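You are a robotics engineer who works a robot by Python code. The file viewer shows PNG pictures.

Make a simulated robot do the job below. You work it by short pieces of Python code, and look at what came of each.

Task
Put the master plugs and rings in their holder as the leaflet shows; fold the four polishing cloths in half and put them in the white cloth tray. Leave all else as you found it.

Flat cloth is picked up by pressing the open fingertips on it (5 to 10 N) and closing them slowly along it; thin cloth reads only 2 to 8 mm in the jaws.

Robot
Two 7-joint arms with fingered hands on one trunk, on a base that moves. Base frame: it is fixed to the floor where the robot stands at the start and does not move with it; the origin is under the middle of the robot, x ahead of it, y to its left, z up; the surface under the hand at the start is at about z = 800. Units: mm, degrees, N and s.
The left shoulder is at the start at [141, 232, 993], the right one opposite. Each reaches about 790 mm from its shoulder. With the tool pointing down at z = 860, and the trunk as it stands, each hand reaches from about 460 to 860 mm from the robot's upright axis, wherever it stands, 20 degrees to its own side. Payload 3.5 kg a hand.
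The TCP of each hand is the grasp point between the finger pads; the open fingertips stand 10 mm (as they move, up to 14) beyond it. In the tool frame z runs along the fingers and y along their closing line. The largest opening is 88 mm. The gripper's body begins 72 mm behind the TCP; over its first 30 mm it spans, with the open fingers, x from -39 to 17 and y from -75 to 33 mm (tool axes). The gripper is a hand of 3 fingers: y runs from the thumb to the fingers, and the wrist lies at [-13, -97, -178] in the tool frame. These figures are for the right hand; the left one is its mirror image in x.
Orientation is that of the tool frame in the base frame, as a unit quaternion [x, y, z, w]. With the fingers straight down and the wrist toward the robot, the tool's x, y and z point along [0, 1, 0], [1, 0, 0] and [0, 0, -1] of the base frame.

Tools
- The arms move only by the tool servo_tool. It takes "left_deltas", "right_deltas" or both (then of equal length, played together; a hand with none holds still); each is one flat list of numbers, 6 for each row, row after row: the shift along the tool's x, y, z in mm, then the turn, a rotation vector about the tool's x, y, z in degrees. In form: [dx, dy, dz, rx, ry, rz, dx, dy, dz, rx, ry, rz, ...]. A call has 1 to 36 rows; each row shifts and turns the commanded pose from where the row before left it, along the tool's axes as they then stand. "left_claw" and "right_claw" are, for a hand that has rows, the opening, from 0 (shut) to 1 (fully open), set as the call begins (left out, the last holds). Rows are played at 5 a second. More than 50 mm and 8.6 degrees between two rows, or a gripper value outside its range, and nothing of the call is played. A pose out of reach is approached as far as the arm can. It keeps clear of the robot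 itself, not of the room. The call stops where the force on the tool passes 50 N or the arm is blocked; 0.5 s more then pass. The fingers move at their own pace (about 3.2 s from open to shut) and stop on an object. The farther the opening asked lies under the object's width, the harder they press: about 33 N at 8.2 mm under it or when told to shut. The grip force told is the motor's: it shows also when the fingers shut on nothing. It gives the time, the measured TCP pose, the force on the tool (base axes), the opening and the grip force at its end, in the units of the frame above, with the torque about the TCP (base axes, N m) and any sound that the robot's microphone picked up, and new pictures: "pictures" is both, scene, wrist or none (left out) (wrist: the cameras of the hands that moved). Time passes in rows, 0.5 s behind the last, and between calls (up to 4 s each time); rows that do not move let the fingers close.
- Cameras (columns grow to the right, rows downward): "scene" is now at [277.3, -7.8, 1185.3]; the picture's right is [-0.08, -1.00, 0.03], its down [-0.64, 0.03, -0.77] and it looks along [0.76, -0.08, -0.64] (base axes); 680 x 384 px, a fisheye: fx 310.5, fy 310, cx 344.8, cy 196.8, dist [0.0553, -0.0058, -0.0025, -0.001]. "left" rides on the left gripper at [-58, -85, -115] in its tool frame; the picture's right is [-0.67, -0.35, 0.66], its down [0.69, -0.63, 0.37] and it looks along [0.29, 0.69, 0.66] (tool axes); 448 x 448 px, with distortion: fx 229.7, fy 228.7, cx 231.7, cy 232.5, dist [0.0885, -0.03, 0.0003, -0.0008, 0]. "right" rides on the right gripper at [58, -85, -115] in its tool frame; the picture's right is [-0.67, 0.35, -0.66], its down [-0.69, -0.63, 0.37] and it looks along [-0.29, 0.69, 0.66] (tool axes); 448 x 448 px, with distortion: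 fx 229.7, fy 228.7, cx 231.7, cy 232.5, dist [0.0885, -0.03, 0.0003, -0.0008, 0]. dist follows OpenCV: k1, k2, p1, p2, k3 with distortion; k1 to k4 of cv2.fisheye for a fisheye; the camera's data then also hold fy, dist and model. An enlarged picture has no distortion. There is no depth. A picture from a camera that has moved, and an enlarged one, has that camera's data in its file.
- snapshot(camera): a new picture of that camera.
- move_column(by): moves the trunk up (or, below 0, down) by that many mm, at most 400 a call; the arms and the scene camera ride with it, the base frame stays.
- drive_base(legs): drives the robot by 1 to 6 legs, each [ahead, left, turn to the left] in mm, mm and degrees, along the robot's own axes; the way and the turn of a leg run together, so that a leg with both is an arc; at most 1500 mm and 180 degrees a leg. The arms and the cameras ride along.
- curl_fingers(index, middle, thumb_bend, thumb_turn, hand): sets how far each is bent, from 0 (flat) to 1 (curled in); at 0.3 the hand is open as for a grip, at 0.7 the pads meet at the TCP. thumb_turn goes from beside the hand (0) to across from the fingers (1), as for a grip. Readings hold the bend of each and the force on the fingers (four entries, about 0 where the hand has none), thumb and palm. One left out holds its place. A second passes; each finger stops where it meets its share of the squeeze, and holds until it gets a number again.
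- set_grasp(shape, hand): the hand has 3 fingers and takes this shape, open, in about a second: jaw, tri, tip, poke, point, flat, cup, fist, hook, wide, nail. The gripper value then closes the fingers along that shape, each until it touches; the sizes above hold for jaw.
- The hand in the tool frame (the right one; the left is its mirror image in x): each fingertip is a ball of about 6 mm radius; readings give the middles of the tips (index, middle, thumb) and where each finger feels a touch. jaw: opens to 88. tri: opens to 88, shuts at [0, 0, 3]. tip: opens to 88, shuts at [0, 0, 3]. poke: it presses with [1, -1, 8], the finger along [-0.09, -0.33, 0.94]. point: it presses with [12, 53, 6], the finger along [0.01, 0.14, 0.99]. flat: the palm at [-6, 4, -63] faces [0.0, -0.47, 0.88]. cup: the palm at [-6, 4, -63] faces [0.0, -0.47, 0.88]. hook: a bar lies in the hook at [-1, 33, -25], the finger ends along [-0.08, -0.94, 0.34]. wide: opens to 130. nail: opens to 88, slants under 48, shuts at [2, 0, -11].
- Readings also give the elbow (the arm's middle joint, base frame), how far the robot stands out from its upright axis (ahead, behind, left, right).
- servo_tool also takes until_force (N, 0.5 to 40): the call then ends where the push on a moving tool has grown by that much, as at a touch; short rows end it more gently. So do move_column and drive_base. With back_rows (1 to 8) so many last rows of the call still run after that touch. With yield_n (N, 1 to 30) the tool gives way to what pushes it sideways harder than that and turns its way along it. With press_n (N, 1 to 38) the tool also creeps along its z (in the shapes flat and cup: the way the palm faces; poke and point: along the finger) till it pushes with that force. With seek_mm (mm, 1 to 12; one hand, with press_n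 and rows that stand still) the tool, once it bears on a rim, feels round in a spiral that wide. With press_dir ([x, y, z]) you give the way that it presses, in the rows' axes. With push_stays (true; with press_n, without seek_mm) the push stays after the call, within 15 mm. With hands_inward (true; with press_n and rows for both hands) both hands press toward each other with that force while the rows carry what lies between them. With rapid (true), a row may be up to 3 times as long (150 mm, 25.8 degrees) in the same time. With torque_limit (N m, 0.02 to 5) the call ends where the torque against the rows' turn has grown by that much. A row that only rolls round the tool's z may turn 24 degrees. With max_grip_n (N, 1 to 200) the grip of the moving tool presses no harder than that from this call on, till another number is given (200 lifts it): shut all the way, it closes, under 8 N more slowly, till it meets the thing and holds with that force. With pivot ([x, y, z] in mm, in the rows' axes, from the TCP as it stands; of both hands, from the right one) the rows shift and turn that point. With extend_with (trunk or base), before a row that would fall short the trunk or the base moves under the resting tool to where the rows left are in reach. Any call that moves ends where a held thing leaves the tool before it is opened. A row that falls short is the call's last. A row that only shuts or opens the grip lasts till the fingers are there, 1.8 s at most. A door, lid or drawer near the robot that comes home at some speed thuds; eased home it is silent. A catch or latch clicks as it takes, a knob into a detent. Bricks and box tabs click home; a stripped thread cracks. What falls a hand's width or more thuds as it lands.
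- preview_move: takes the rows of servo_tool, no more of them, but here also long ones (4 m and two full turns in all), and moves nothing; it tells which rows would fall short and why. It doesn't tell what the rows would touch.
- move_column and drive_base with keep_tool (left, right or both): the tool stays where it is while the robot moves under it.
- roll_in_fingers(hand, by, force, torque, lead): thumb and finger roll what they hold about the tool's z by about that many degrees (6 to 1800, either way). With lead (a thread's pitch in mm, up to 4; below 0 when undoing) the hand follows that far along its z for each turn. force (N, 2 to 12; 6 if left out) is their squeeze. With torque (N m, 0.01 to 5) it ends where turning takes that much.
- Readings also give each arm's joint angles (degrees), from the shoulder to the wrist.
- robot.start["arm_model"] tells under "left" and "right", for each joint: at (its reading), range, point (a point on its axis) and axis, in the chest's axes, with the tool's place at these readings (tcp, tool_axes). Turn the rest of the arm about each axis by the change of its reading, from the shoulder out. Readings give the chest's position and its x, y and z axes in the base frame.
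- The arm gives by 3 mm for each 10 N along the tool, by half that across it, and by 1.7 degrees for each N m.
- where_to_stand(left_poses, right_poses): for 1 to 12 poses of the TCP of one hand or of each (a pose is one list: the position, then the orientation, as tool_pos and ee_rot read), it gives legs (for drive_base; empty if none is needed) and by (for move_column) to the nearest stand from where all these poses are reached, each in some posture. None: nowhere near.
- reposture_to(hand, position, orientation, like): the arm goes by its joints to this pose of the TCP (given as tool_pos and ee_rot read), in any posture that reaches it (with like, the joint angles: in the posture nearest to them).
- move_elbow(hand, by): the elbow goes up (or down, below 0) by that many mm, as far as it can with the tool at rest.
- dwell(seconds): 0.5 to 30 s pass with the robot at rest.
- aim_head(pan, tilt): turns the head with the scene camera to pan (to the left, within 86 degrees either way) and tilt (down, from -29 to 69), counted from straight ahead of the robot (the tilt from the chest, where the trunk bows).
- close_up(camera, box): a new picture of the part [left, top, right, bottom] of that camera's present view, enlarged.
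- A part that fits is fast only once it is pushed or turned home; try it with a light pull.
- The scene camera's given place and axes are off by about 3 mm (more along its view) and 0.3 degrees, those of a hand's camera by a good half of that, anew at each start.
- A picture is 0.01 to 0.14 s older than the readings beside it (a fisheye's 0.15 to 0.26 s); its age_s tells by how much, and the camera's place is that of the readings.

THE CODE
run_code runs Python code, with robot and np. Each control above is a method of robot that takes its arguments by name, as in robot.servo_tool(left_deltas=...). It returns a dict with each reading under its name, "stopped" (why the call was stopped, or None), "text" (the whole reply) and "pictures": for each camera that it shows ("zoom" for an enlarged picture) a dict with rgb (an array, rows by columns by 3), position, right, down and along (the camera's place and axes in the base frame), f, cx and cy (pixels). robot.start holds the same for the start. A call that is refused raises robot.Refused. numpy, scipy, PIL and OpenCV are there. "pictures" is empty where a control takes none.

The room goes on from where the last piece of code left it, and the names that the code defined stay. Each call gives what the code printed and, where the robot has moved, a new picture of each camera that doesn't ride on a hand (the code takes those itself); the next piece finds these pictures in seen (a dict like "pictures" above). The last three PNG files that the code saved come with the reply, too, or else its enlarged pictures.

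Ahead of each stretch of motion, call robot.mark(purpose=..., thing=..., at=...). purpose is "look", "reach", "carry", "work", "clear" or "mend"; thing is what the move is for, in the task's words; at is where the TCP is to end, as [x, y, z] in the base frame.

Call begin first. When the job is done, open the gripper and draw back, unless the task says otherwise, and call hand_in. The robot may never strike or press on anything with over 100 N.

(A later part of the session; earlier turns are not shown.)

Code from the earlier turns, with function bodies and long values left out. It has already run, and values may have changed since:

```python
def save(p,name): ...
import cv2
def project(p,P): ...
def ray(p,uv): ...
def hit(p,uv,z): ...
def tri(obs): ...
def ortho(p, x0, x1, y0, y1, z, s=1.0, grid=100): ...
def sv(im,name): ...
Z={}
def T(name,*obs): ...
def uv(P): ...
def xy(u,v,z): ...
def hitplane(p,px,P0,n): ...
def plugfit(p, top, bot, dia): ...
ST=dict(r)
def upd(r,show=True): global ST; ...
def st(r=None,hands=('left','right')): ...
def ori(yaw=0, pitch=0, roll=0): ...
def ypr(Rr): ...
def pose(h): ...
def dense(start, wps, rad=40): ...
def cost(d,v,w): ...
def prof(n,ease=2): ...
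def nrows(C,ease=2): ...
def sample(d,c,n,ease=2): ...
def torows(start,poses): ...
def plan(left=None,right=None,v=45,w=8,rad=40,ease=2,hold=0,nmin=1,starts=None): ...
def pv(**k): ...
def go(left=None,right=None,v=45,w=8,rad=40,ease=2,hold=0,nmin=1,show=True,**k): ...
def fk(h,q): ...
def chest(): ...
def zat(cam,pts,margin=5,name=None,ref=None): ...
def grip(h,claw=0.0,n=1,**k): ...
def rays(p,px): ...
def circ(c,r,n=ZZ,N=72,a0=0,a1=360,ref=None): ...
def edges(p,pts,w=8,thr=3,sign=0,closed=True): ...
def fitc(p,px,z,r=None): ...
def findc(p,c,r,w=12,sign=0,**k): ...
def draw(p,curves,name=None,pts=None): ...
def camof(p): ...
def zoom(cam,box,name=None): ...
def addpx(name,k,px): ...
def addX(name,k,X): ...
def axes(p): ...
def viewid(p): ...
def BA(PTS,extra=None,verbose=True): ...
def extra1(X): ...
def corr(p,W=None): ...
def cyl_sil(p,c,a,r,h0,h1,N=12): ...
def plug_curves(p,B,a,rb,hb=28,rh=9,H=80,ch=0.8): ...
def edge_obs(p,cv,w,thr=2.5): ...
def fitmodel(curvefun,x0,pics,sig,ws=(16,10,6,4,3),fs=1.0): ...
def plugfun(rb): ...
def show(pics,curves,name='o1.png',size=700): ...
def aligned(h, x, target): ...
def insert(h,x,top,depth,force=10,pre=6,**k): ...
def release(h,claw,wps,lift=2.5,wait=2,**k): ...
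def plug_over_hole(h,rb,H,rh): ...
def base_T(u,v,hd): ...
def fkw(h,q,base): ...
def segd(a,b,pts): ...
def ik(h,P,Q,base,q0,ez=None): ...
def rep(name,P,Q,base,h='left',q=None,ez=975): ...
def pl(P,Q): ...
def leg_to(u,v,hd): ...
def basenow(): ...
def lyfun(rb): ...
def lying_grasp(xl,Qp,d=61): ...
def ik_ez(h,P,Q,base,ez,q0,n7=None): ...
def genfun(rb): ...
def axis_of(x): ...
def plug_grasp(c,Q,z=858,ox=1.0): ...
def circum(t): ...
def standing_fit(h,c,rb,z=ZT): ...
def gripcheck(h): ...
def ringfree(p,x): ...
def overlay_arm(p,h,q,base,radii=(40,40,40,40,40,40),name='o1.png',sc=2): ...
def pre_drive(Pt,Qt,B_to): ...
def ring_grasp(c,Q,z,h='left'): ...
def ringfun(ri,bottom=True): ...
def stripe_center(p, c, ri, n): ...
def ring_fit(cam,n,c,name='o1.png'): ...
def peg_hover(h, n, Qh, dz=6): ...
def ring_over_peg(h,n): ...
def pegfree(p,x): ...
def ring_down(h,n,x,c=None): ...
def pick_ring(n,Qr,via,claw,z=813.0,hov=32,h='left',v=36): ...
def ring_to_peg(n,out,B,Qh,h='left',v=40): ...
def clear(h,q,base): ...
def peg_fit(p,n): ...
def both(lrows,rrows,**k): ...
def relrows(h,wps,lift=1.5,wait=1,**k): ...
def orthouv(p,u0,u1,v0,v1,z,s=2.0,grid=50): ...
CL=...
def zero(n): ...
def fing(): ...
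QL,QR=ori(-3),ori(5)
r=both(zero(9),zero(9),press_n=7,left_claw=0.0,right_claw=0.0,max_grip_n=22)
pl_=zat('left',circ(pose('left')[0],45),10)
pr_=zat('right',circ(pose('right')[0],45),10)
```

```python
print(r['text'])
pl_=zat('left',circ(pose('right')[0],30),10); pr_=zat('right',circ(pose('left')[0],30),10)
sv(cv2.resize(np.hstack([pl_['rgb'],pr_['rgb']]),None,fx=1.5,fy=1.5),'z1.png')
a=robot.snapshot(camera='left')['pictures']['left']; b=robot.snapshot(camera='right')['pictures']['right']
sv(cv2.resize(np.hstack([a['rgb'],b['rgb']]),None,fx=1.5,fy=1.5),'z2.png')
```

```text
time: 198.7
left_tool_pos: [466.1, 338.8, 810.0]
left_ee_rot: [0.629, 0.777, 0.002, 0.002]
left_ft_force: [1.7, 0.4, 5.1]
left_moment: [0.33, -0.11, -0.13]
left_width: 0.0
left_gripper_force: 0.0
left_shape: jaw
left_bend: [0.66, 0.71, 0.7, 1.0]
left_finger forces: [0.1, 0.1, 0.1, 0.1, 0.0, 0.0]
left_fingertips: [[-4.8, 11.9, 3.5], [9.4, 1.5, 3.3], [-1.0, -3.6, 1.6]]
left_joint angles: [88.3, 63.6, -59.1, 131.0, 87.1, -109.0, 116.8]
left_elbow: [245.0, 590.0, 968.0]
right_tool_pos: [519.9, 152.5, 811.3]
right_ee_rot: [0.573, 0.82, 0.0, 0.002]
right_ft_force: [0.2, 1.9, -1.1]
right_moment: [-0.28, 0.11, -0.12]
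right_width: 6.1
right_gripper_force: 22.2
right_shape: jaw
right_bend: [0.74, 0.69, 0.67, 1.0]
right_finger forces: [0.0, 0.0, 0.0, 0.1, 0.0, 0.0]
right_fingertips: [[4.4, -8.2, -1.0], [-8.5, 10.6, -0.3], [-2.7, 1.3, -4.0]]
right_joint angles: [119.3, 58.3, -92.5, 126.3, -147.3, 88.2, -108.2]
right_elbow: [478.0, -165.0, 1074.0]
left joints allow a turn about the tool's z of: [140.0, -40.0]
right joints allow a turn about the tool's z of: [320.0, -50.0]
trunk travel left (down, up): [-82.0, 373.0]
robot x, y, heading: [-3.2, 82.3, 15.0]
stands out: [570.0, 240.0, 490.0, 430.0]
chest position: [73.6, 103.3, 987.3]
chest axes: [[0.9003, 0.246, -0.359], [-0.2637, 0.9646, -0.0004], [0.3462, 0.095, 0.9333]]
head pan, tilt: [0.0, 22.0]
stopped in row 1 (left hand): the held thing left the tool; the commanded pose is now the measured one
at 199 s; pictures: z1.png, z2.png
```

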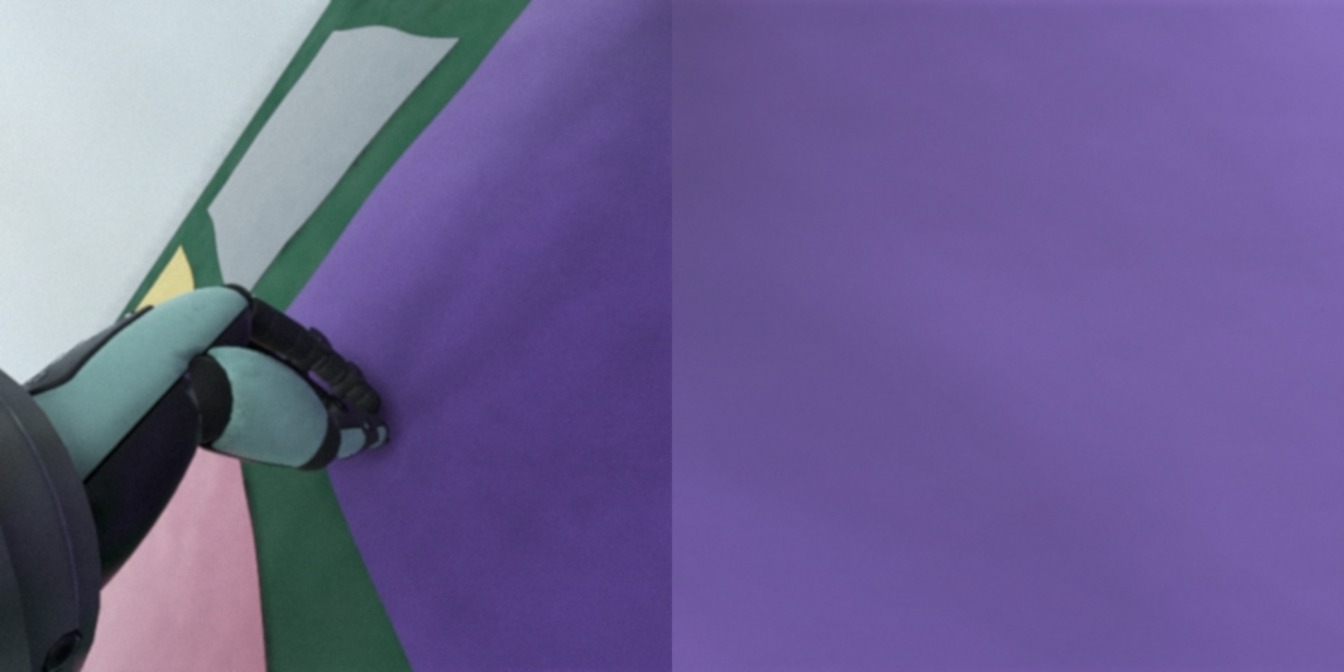

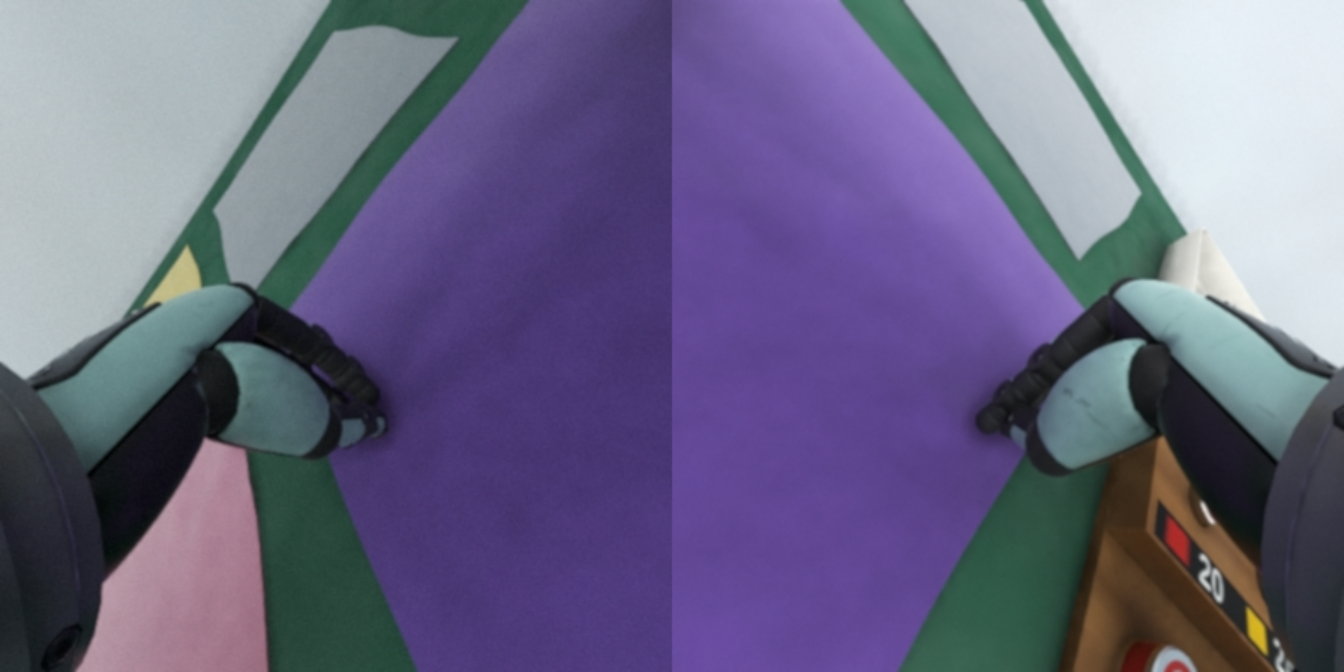

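```python
robot.mark(purpose='mend',thing='purple polishing cloth',at=list(xy(540,203,811)))
QL,QR=ori(-3,0.8),ori(4,0.8)
CL['purple']=((538.5,203),(544.5,12))
up=plan(left=[(xy(*CL['purple'][0],820),QL)],right=[(xy(*CL['purple'][1],820),QR)],v=10,ease=0)
dn=plan(left=[(xy(*CL['purple'][0],813),QL)],right=[(xy(*CL['purple'][1],813),QR)],v=10,ease=0,starts={'left':(xy(*CL['purple'][0],820),QL),'right':(xy(*CL['purple'][1],820),QR)})
r=both(up['left_deltas']+zero(6)+dn['left_deltas'],up['right_deltas']+zero(6)+dn['right_deltas'],left_claw=1.0,right_claw=1.0); fing()
r=both(zero(5),zero(5),press_n=8); fing(); print(ST['left_moment'],ST['right_moment'])
def cloth_view(u0,u1,v0,v1,z=802,hands=True,s=2.2):
    a=zat('scene',[xy(u0,v0,z),xy(u0,v1,z),xy(u1,v0,z),xy(u1,v1,z)],3)
    o=orthouv(corr(a),u0,u1,v0,v1,z,s)[0]; h=o.shape[0]
    sv(np.hstack([o,cv2.resize(a['rgb'],(h,h))]),'o1.png')
    if hands:
        pl_=zat('left',circ(pose('left')[0],60),15); pr_=zat('right',circ(pose('right')[0],60),15)
        sv(cv2.resize(np.hstack([pl_['rgb'],pr_['rgb']]),None,fx=1.5,fy=1.5),'z1.png')
    return a
a=cloth_view(390,710,-50,270)
```

```text
t 200.9 stopped: None base [-3.2, 82.3, 15.0] chest [74.6, 103.5, 987.1]
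  left [467.1 337.3 810.7] uv [539.2 203.  810.7] ypr [-3.2  0.7  0.1] F [-1.0, -0.9, 0.8] w 82.9 g 0.0 elb [392. 504. 968.] q [88.7, 63.4, -59.3, 131.2, 87.0, -109.3, 117.3]
  right [522.6 154.2 811.9] uv [544.7  11.8 811.9] ypr [4.  0.7 0.1] F [-0.1, 1.4, 0.1] w 83.2 g 0.1 elb [ 419. -283. 1074.] q [119.4, 58.0, -92.6, 126.1, -148.1, 88.8, -107.2]
  TEXT: ["left joints allow a turn about the tool's z of: [140.0, -40.0]", "right joints allow a turn about the tool's z of: [320.0, -50.0]"]
  left [[-5.5, 48.6, 1.8], [9.6, 49.9, 3.0], [-0.7, -49.8, 1.0]] [0.0, 0.1, 0.0, 0.0, 0.1, 0.0]
  right [[5.3, 47.5, 1.9], [-9.1, 50.1, 4.9], [-1.0, -50.3, 0.7]] [0.0, 0.0, 0.0, 0.0, 0.0, 0.1]
t 202.4 stopped: None base [-3.2, 82.3, 15.0] chest [72.7, 102.8, 987.4]
  left [466.4 337.2 808.6] uv [538.5 203.1 808.6] ypr [-3.1  0.9  0.1] F [-0.3, -0.1, 9.0] w 82.2 g 0.1 elb [392. 504. 966.] q [88.1, 63.2, -59.5, 131.1, 86.1, -109.2, 117.3]
  right [522.3 154.  809.6] uv [544.4  11.7 809.6] ypr [4.1 1.  0.2] F [0.7, 0.3, 8.3] w 81.9 g 0.1 elb [ 420. -282. 1072.] q [119.0, 57.8, -92.9, 125.9, -148.8, 88.5, -106.9]
  TEXT: ["left joints allow a turn about the tool's z of: [140.0, -40.0]", "right joints allow a turn about the tool's z of: [320.0, -50.0]"]
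  left [[-5.5, 48.6, 1.8], [9.6, 49.9, 3.0], [-0.7, -49.8, 1.0]] [0.0, 0.0, 0.0, 0.0, 0.0, 0.0]
  right [[5.3, 47.5, 1.9], [-10.0, 49.6, 2.7], [-1.6, -51.3, 1.5]] [0.1, 0.0, 0.0, 0.0, 0.0, 0.1]
[0.27, -0.23, 0.11] [-0.33, 0.07, -0.07]
at 203 s; pictures: scene, o1.png, z1.png
```

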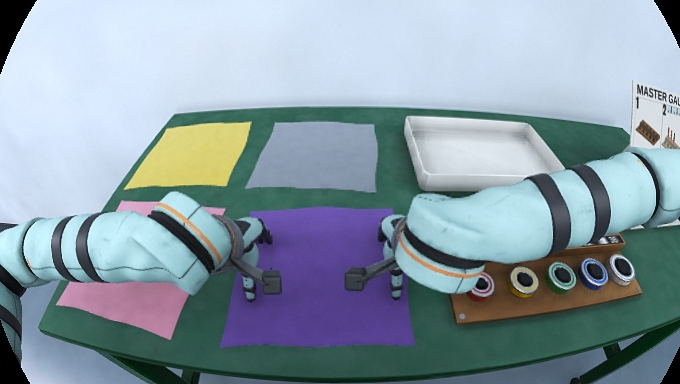

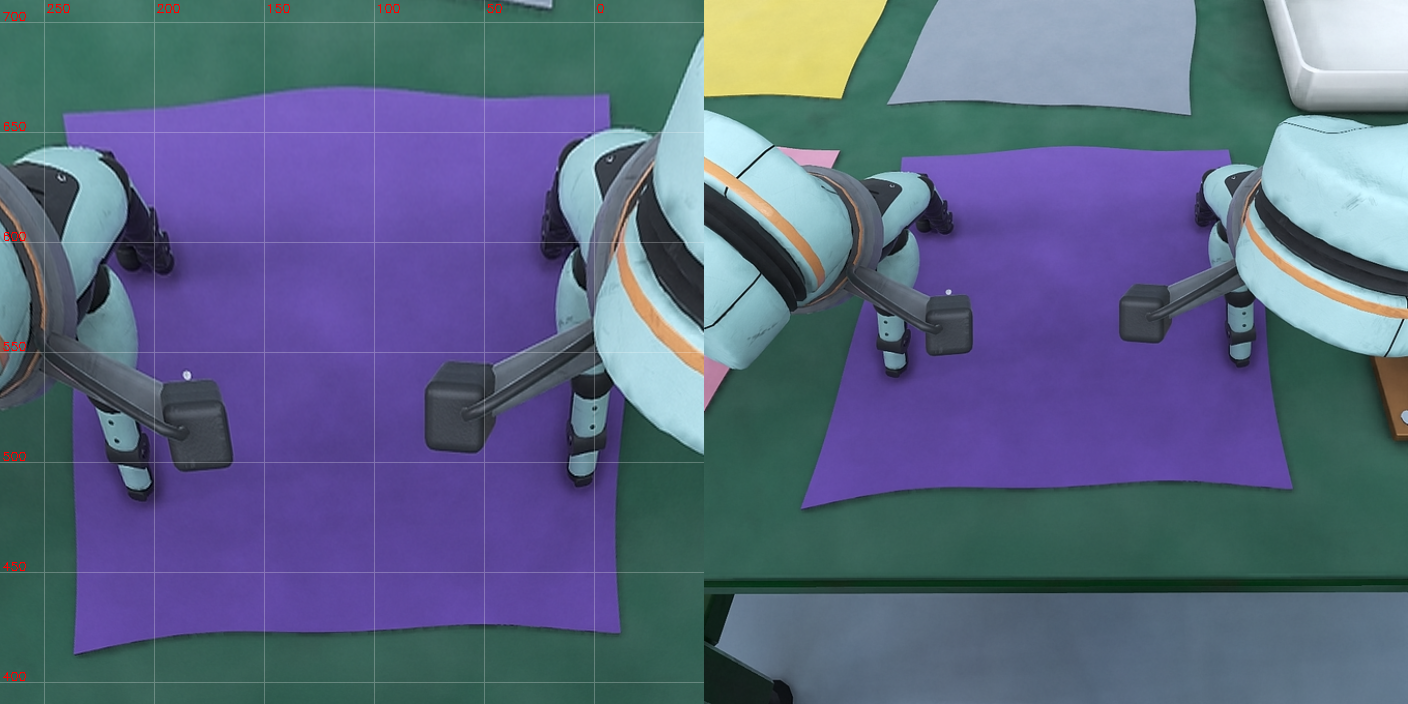

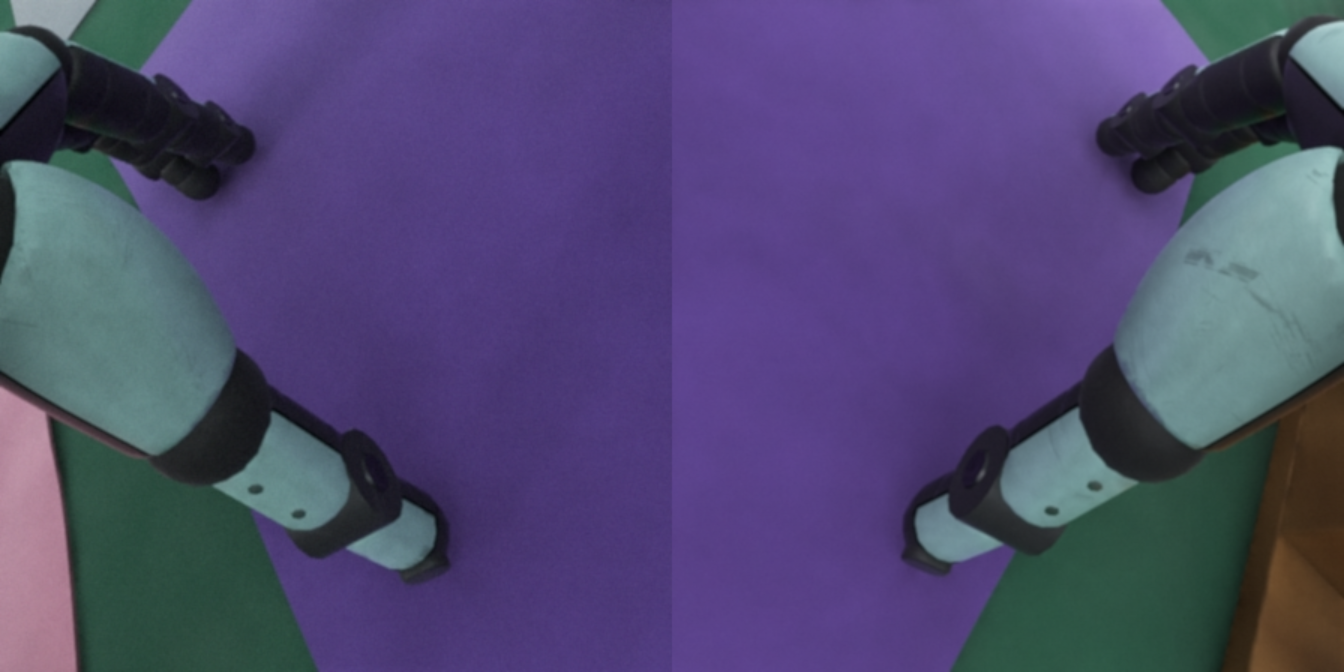

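```python
robot.mark(purpose='work',thing='purple polishing cloth',at=list(xy(540,203,811)))
r=both(zero(3),zero(3),press_n=8,left_claw=0.5,right_claw=0.5,max_grip_n=12); fing()
a=cloth_view(390,710,-50,270)
```

```text
t 204.5 stopped: None base [-3.2, 82.3, 15.0] chest [72.9, 102.8, 987.3]
  left [467.4 337.4 809.1] uv [539.5 203.  809.1] ypr [-3.3  0.9  0.1] F [2.5, -0.9, 7.3] w 35.4 g 4.3 elb [392. 504. 966.] q [88.2, 63.3, -59.3, 130.9, 86.1, -109.0, 116.9]
  right [521.2 153.9 810.4] uv [543.3  11.9 810.4] ypr [4.1 0.5 0.2] F [-4.3, 1.2, 8.0] w 36.9 g 4.9 elb [ 420. -283. 1072.] q [119.1, 57.9, -92.6, 125.9, -148.0, 88.4, -107.3]
  TEXT: ["left joints allow a turn about the tool's z of: [140.0, -40.0]", "right joints allow a turn about the tool's z of: [320.0, -50.0]"]
  left [[-4.8, 17.4, 1.8], [9.2, 31.3, 2.0], [-0.5, -15.2, 1.0]] [0.1, 0.0, 0.0, 0.0, 0.0, 0.0]
  right [[4.1, 17.0, 2.3], [-9.6, 27.5, 1.9], [-0.4, -19.7, 1.0]] [0.1, 0.0, 0.0, 0.1, 0.0, 0.0]
at 205 s; pictures: scene, o1.png, z1.png
```

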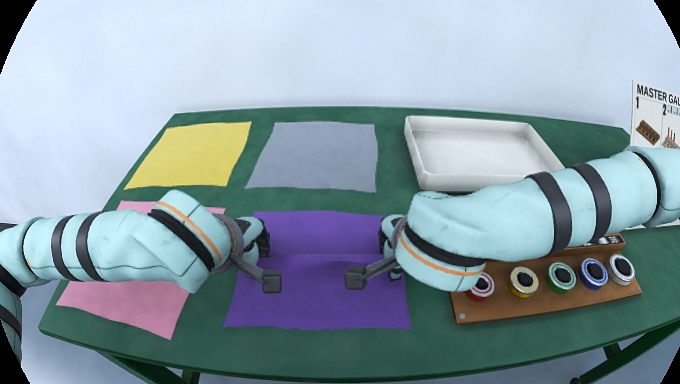

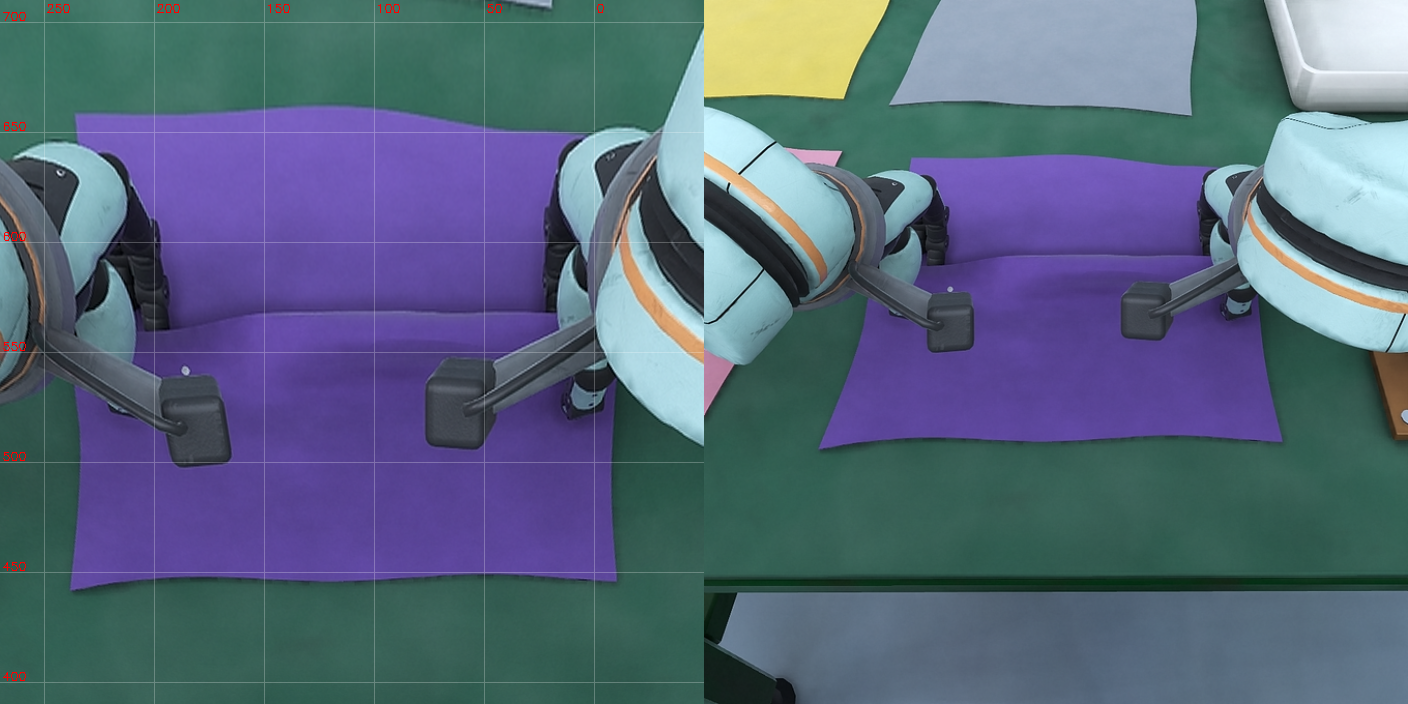

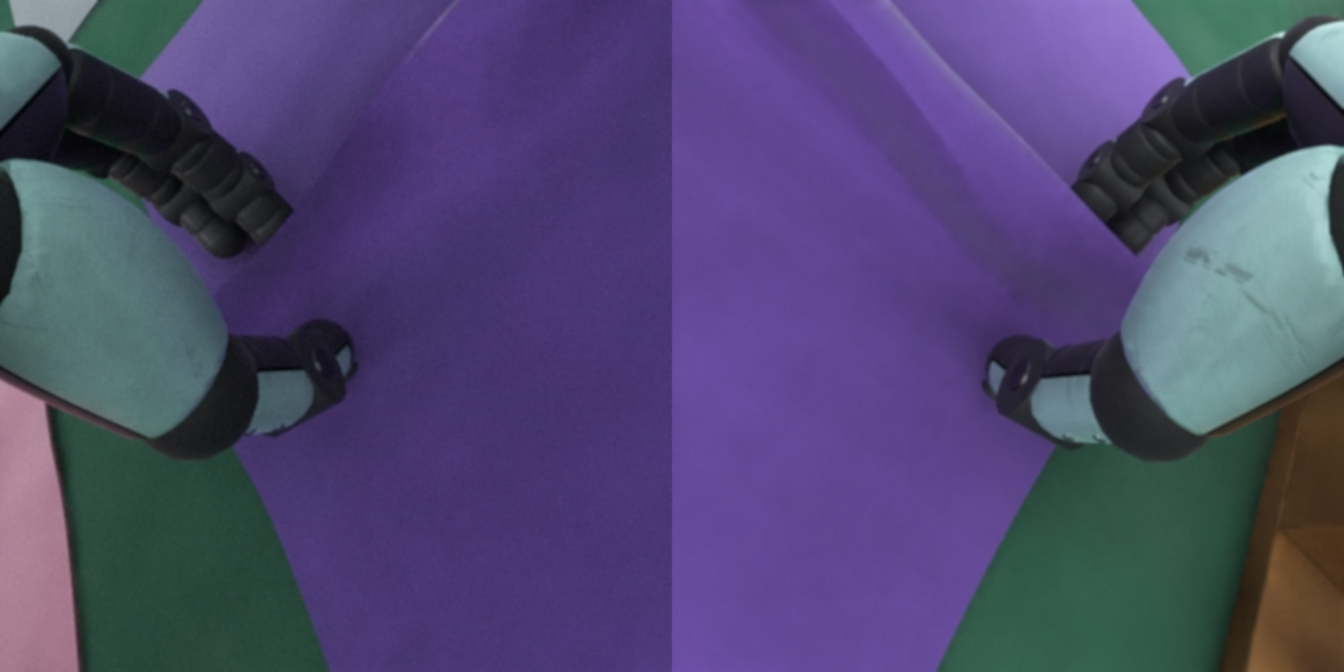

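```python
r=both(zero(4),zero(4),press_n=7,left_claw=0.0,right_claw=0.0,max_grip_n=12); fing()
a=cloth_view(390,710,-50,270)
```

```text
t 206.2 stopped: None base [-3.2, 82.3, 15.0] chest [73.5, 103.3, 987.5]
  left [467.3 337.1 810.6] uv [539.3 202.8 810.6] ypr [-3.1  1.   0.1] F [-1.7, -0.9, 10.5] w 12.9 g 0.1 elb [392. 504. 967.] q [88.4, 63.3, -59.3, 131.2, 86.3, -109.2, 117.3]
  right [524.  154.8 810. ] uv [546.3  12.  810. ] ypr [4.2 1.3 0.1] F [4.2, 5.0, 6.5] w 17.4 g 11.4 elb [ 420. -283. 1072.] q [119.0, 57.8, -93.0, 126.0, -149.2, 88.5, -106.8]
  TEXT: ["left joints allow a turn about the tool's z of: [140.0, -40.0]", "right joints allow a turn about the tool's z of: [320.0, -50.0]"]
  left [[-5.4, 11.4, 4.1], [9.0, 25.6, 4.1], [0.3, -7.5, 3.8]] [0.0, 0.0, 0.0, 0.0, 0.0, 0.0]
  right [[3.7, 9.2, 2.1], [-9.1, 17.8, 1.8], [0.7, -4.8, -1.3]] [0.1, 0.0, 0.0, 0.0, 0.1, 0.1]
at 206 s; pictures: scene, o1.png, z1.png
```

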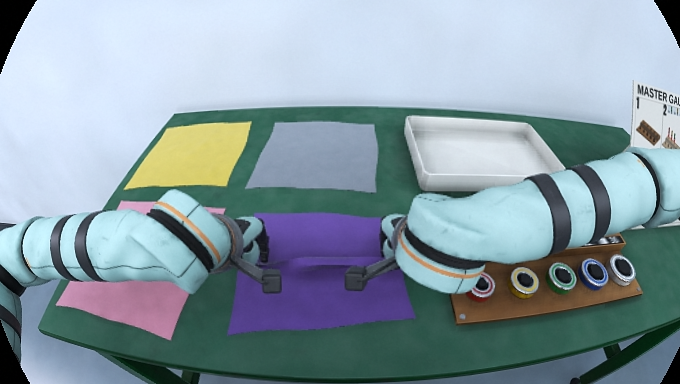

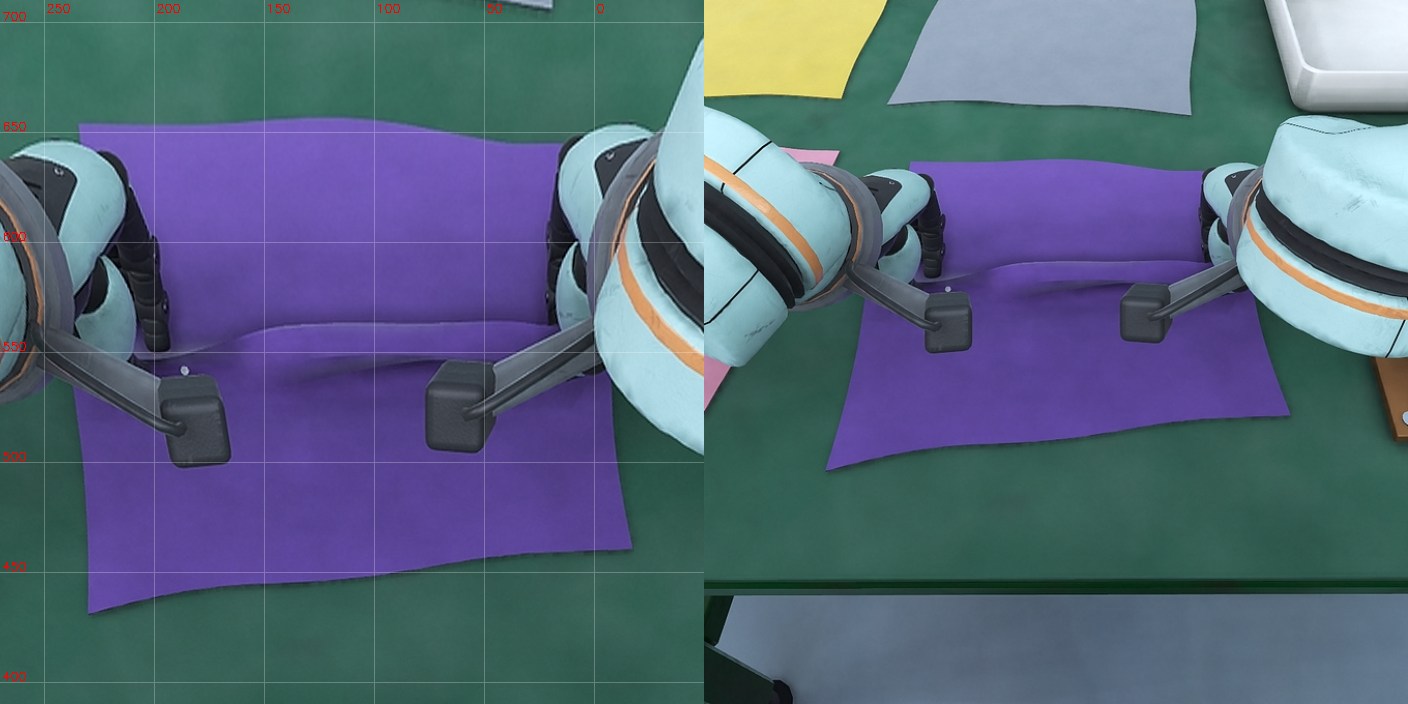

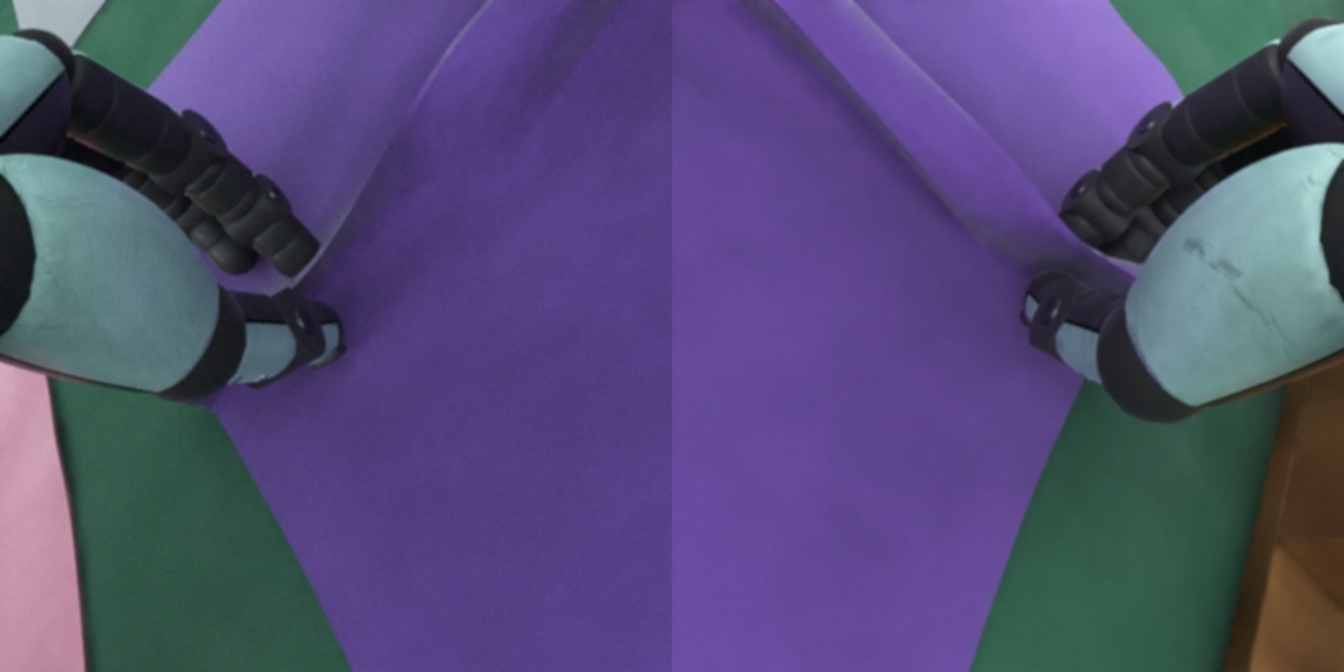

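```python
r=both(zero(6),zero(6),press_n=3,max_grip_n=14); fing()
a=cloth_view(390,710,-50,270)
```

```text
t 208.1 stopped: None base [-3.2, 82.3, 15.0] chest [73.5, 103.3, 987.4]
  left [466.1 336.9 810. ] uv [538.1 202.9 810. ] ypr [-3.1  0.7  0.1] F [-0.9, 0.8, 3.5] w 4.9 g 13.7 elb [392. 504. 967.] q [88.5, 63.3, -59.4, 131.3, 86.7, -109.3, 117.5]
  right [522.7 154.3 810.5] uv [544.9  11.9 810.5] ypr [4.  0.9 0.1] F [1.3, 2.7, 4.0] w 9.2 g 13.9 elb [ 420. -283. 1073.] q [119.1, 57.9, -92.8, 126.0, -148.7, 88.6, -107.0]
  TEXT: ["left joints allow a turn about the tool's z of: [140.0, -40.0]", "right joints allow a turn about the tool's z of: [320.0, -50.0]"]
  left [[-5.3, 11.5, 3.1], [9.9, 16.9, 1.8], [0.2, 1.2, 0.5]] [0.0, 0.0, 0.1, 0.0, 0.1, 0.0]
  right [[4.7, 9.1, 4.0], [-8.4, 11.4, 1.7], [1.5, -3.6, 0.1]] [0.0, 0.0, 0.1, 0.0, 0.0, 0.1]
at 208 s; pictures: scene, o1.png, z1.png
```

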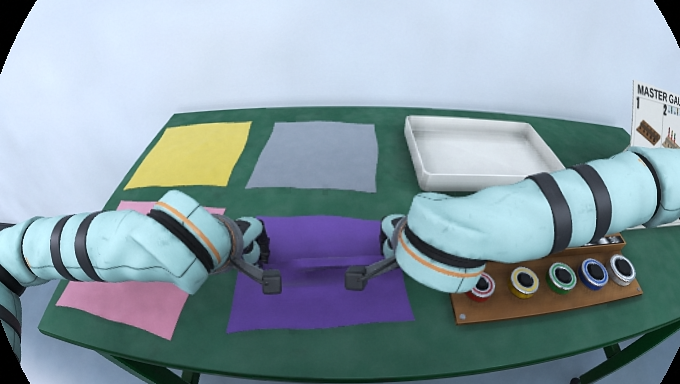

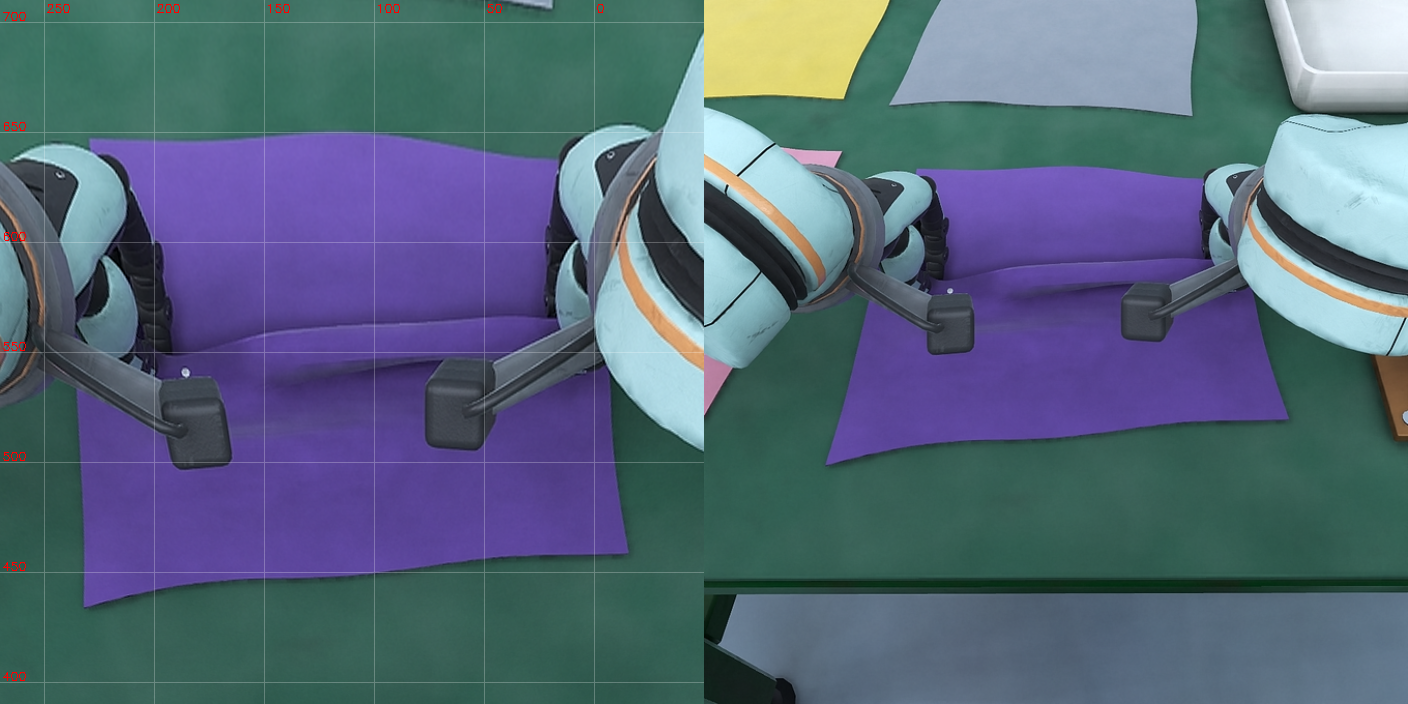

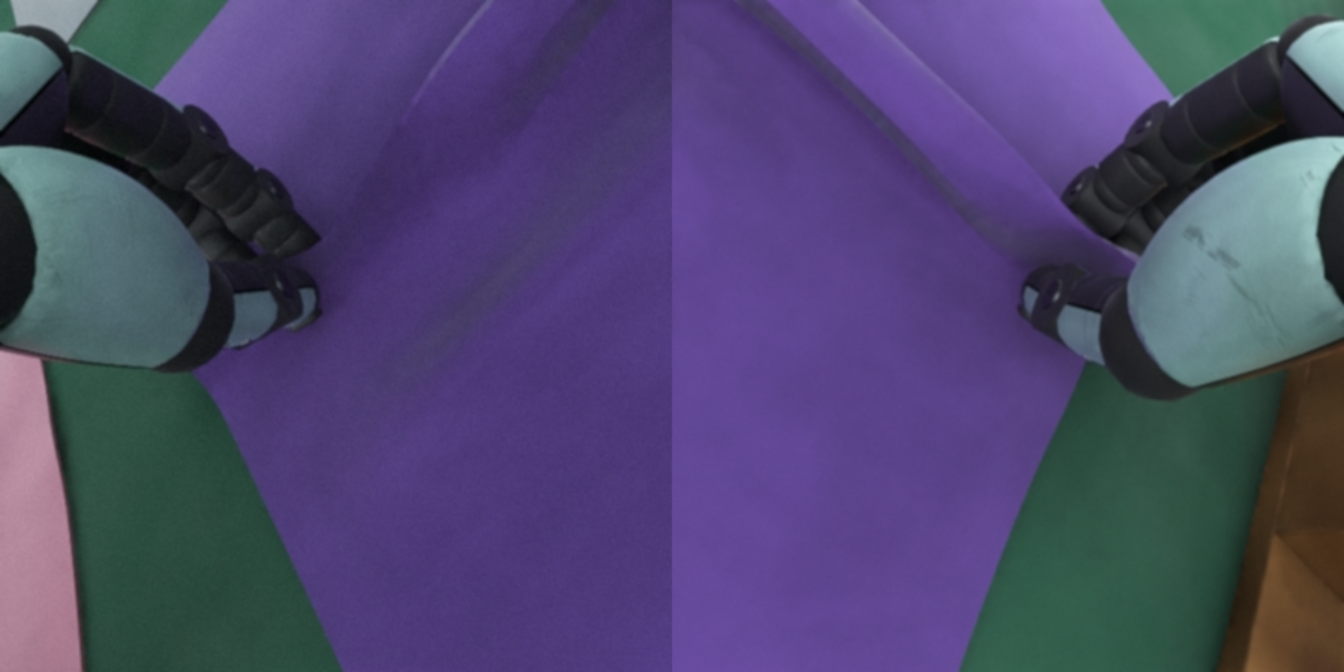

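```python
PL,QL=pose('left'); PR,QR=pose('right')
r=go(left=[(PL+[0,0,55],QL)],right=[(PR+[0,0,55],QR)],v=12,ease=2); fing()
a=cloth_view(390,710,-50,270)
```

```text
t 210.0 stopped: None base [-3.2, 82.3, 15.0] chest [74.3, 103.3, 987.2]
  left [466.6 336.7 863.6] uv [538.6 202.6 863.6] ypr [-3.2  0.7  0.1] F [-0.2, -1.4, -0.5] w 0.5 g 14.4 elb [ 393.  501. 1005.] q [96.7, 65.6, -57.3, 130.3, 97.9, -112.1, 117.7]
  right [522.6 153.7 863.3] uv [544.6  11.3 863.3] ypr [4.  0.7 0.1] F [-0.3, 2.1, -1.5] w 7.5 g 13.9 elb [ 406. -287. 1102.] q [125.1, 60.6, -89.2, 125.4, -140.1, 90.6, -112.7]
  TEXT: ["left joints allow a turn about the tool's z of: [130.0, -90.0]", "right joints allow a turn about the tool's z of: [320.0, -50.0]"]
  left [[-6.6, 11.3, 4.1], [8.7, 14.6, 1.8], [1.1, 3.8, 2.0]] [0.0, 0.0, 0.1, 0.0, 0.0, 0.0]
  right [[4.9, 7.9, 2.6], [-9.1, 9.8, 2.0], [1.5, -3.6, 0.1]] [0.1, 0.0, 0.0, 0.0, 0.1, 0.1]
at 211 s; pictures: scene, o1.png, z1.png
```

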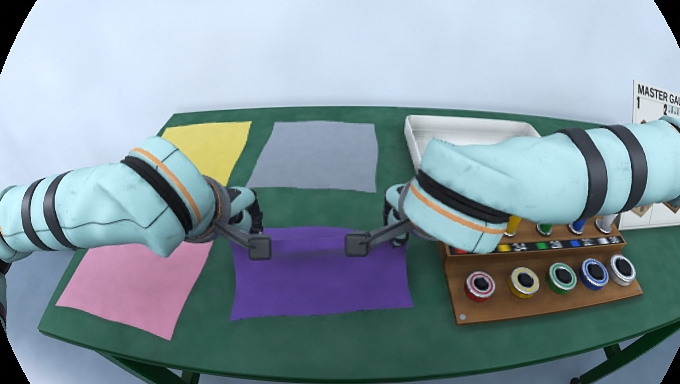

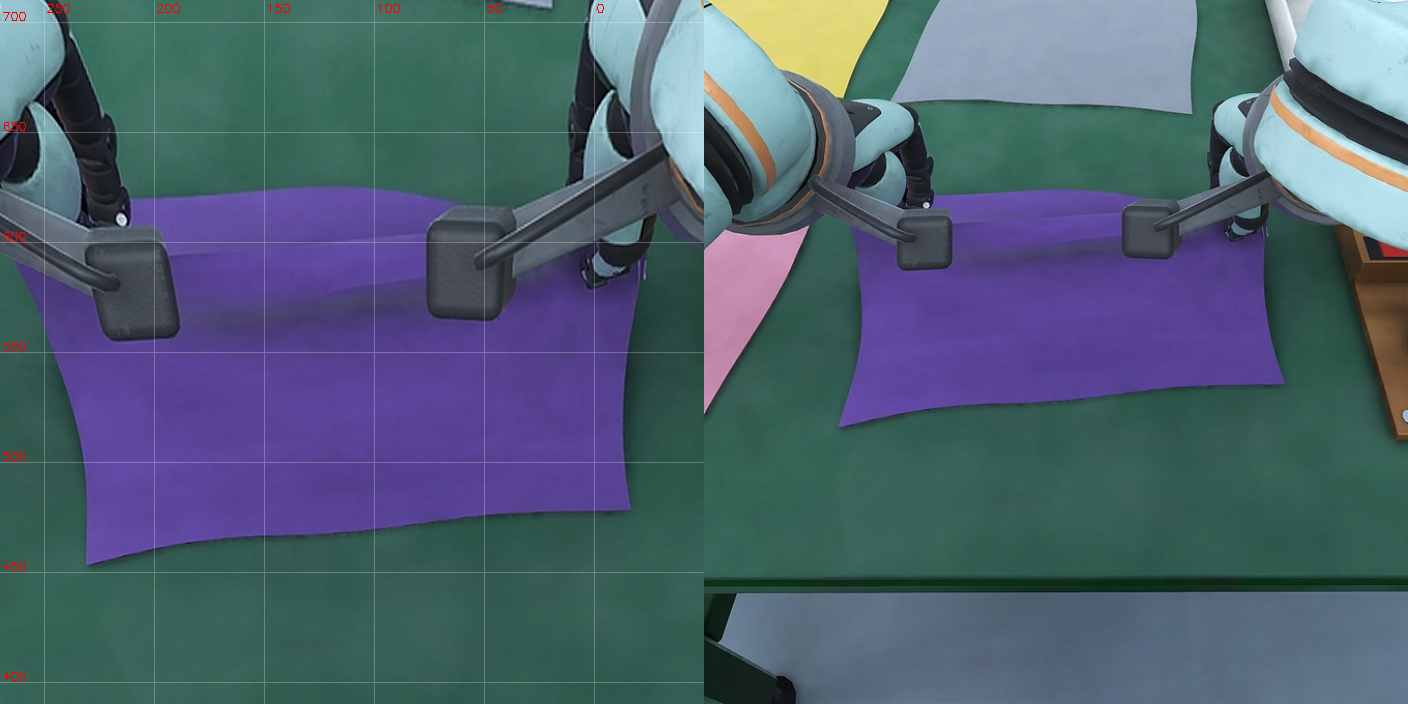

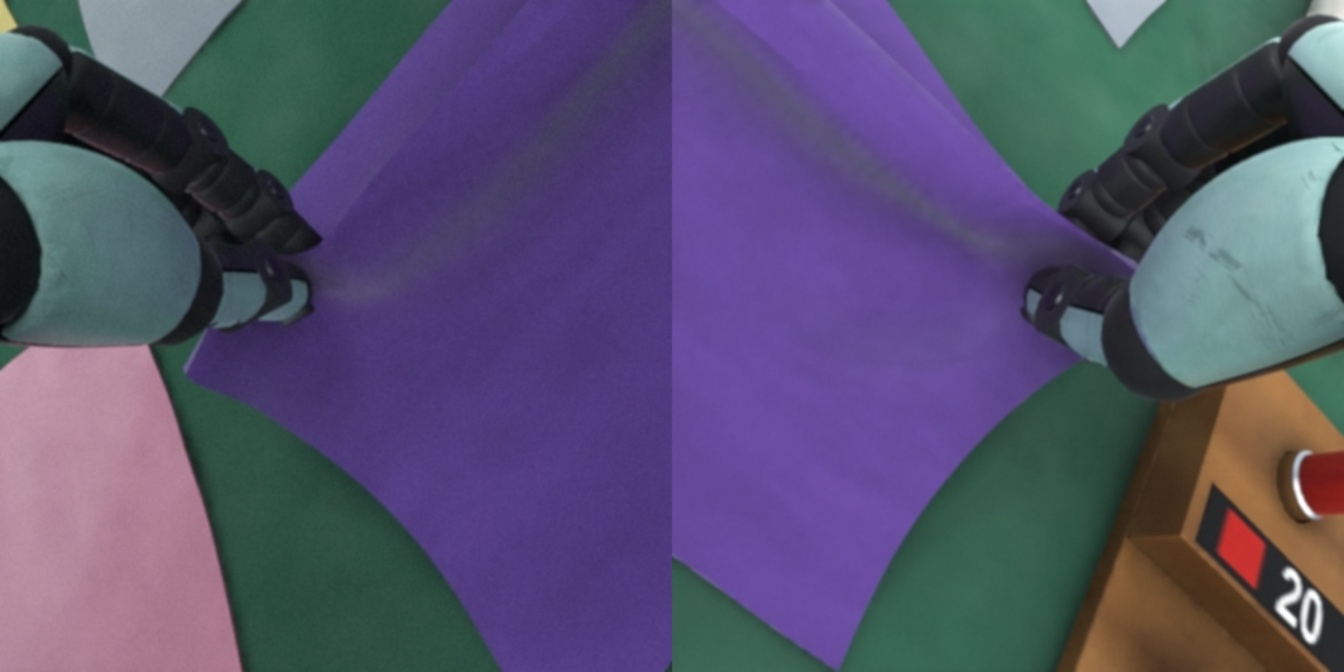

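```python
PL,QL=pose('left'); PR,QR=pose('right')
robot.mark(purpose='carry',thing='purple polishing cloth',at=list(xy(860,-132,815)))
r=go(left=[(PL+[0,0,85],QL,30),(PL+xy(110,0,112),QL)],right=[(PR+[0,0,85],QR,30),(PR+xy(110,0,112),QR)],v=22,ease=3,hold=2); fing()
PL,QL=pose('left'); PR,QR=pose('right')
a=zat('scene',[PL+xy(0,40,30),PR+xy(0,-40,30),PL+xy(-30,40,-130),PR+xy(-30,-40,-130)],5,'z2.png')
a_=robot.snapshot(camera='left')['pictures']['left']; b_=robot.snapshot(camera='right')['pictures']['right']
sv(cv2.resize(np.hstack([a_['rgb'],b_['rgb']]),None,fx=1.5,fy=1.5),'z1.png')
```

```text
t 214.9 stopped: None base [-3.2, 82.3, 15.0] chest [75.5, 103.6, 985.7]
  left [573.  365.7 975.3] uv [648.8 202.7 975.3] ypr [-3.2  0.7  0.1] F [-0.2, -2.0, -0.1] w 0.5 g 13.3 elb [ 421.  454. 1042.] q [108.6, 57.1, -51.7, 97.4, 105.6, -114.6, 94.9]
  right [628.3 182.1 975.1] uv [654.1  11.  975.1] ypr [4.1 0.8 0.1] F [-1.1, 2.4, -0.2] w 7.0 g 13.7 elb [ 407. -258. 1132.] q [132.7, 55.9, -85.9, 93.1, -123.9, 88.7, -140.7]
  TEXT: ["left joints allow a turn about the tool's z of: [110.0, -90.0]", "right joints allow a turn about the tool's z of: [100.0, -30.0]"]
  left [[-6.6, 11.3, 4.1], [8.7, 14.6, 1.8], [1.4, 3.4, 0.6]] [0.0, 0.0, 0.0, 0.0, 0.0, 0.0]
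  right [[4.9, 7.9, 2.6], [-8.8, 8.5, 2.4], [0.1, -2.8, -0.5]] [0.1, 0.1, 0.1, 0.0, 0.0, 0.0]
at 216 s; pictures: scene, z2.png, z1.png
```

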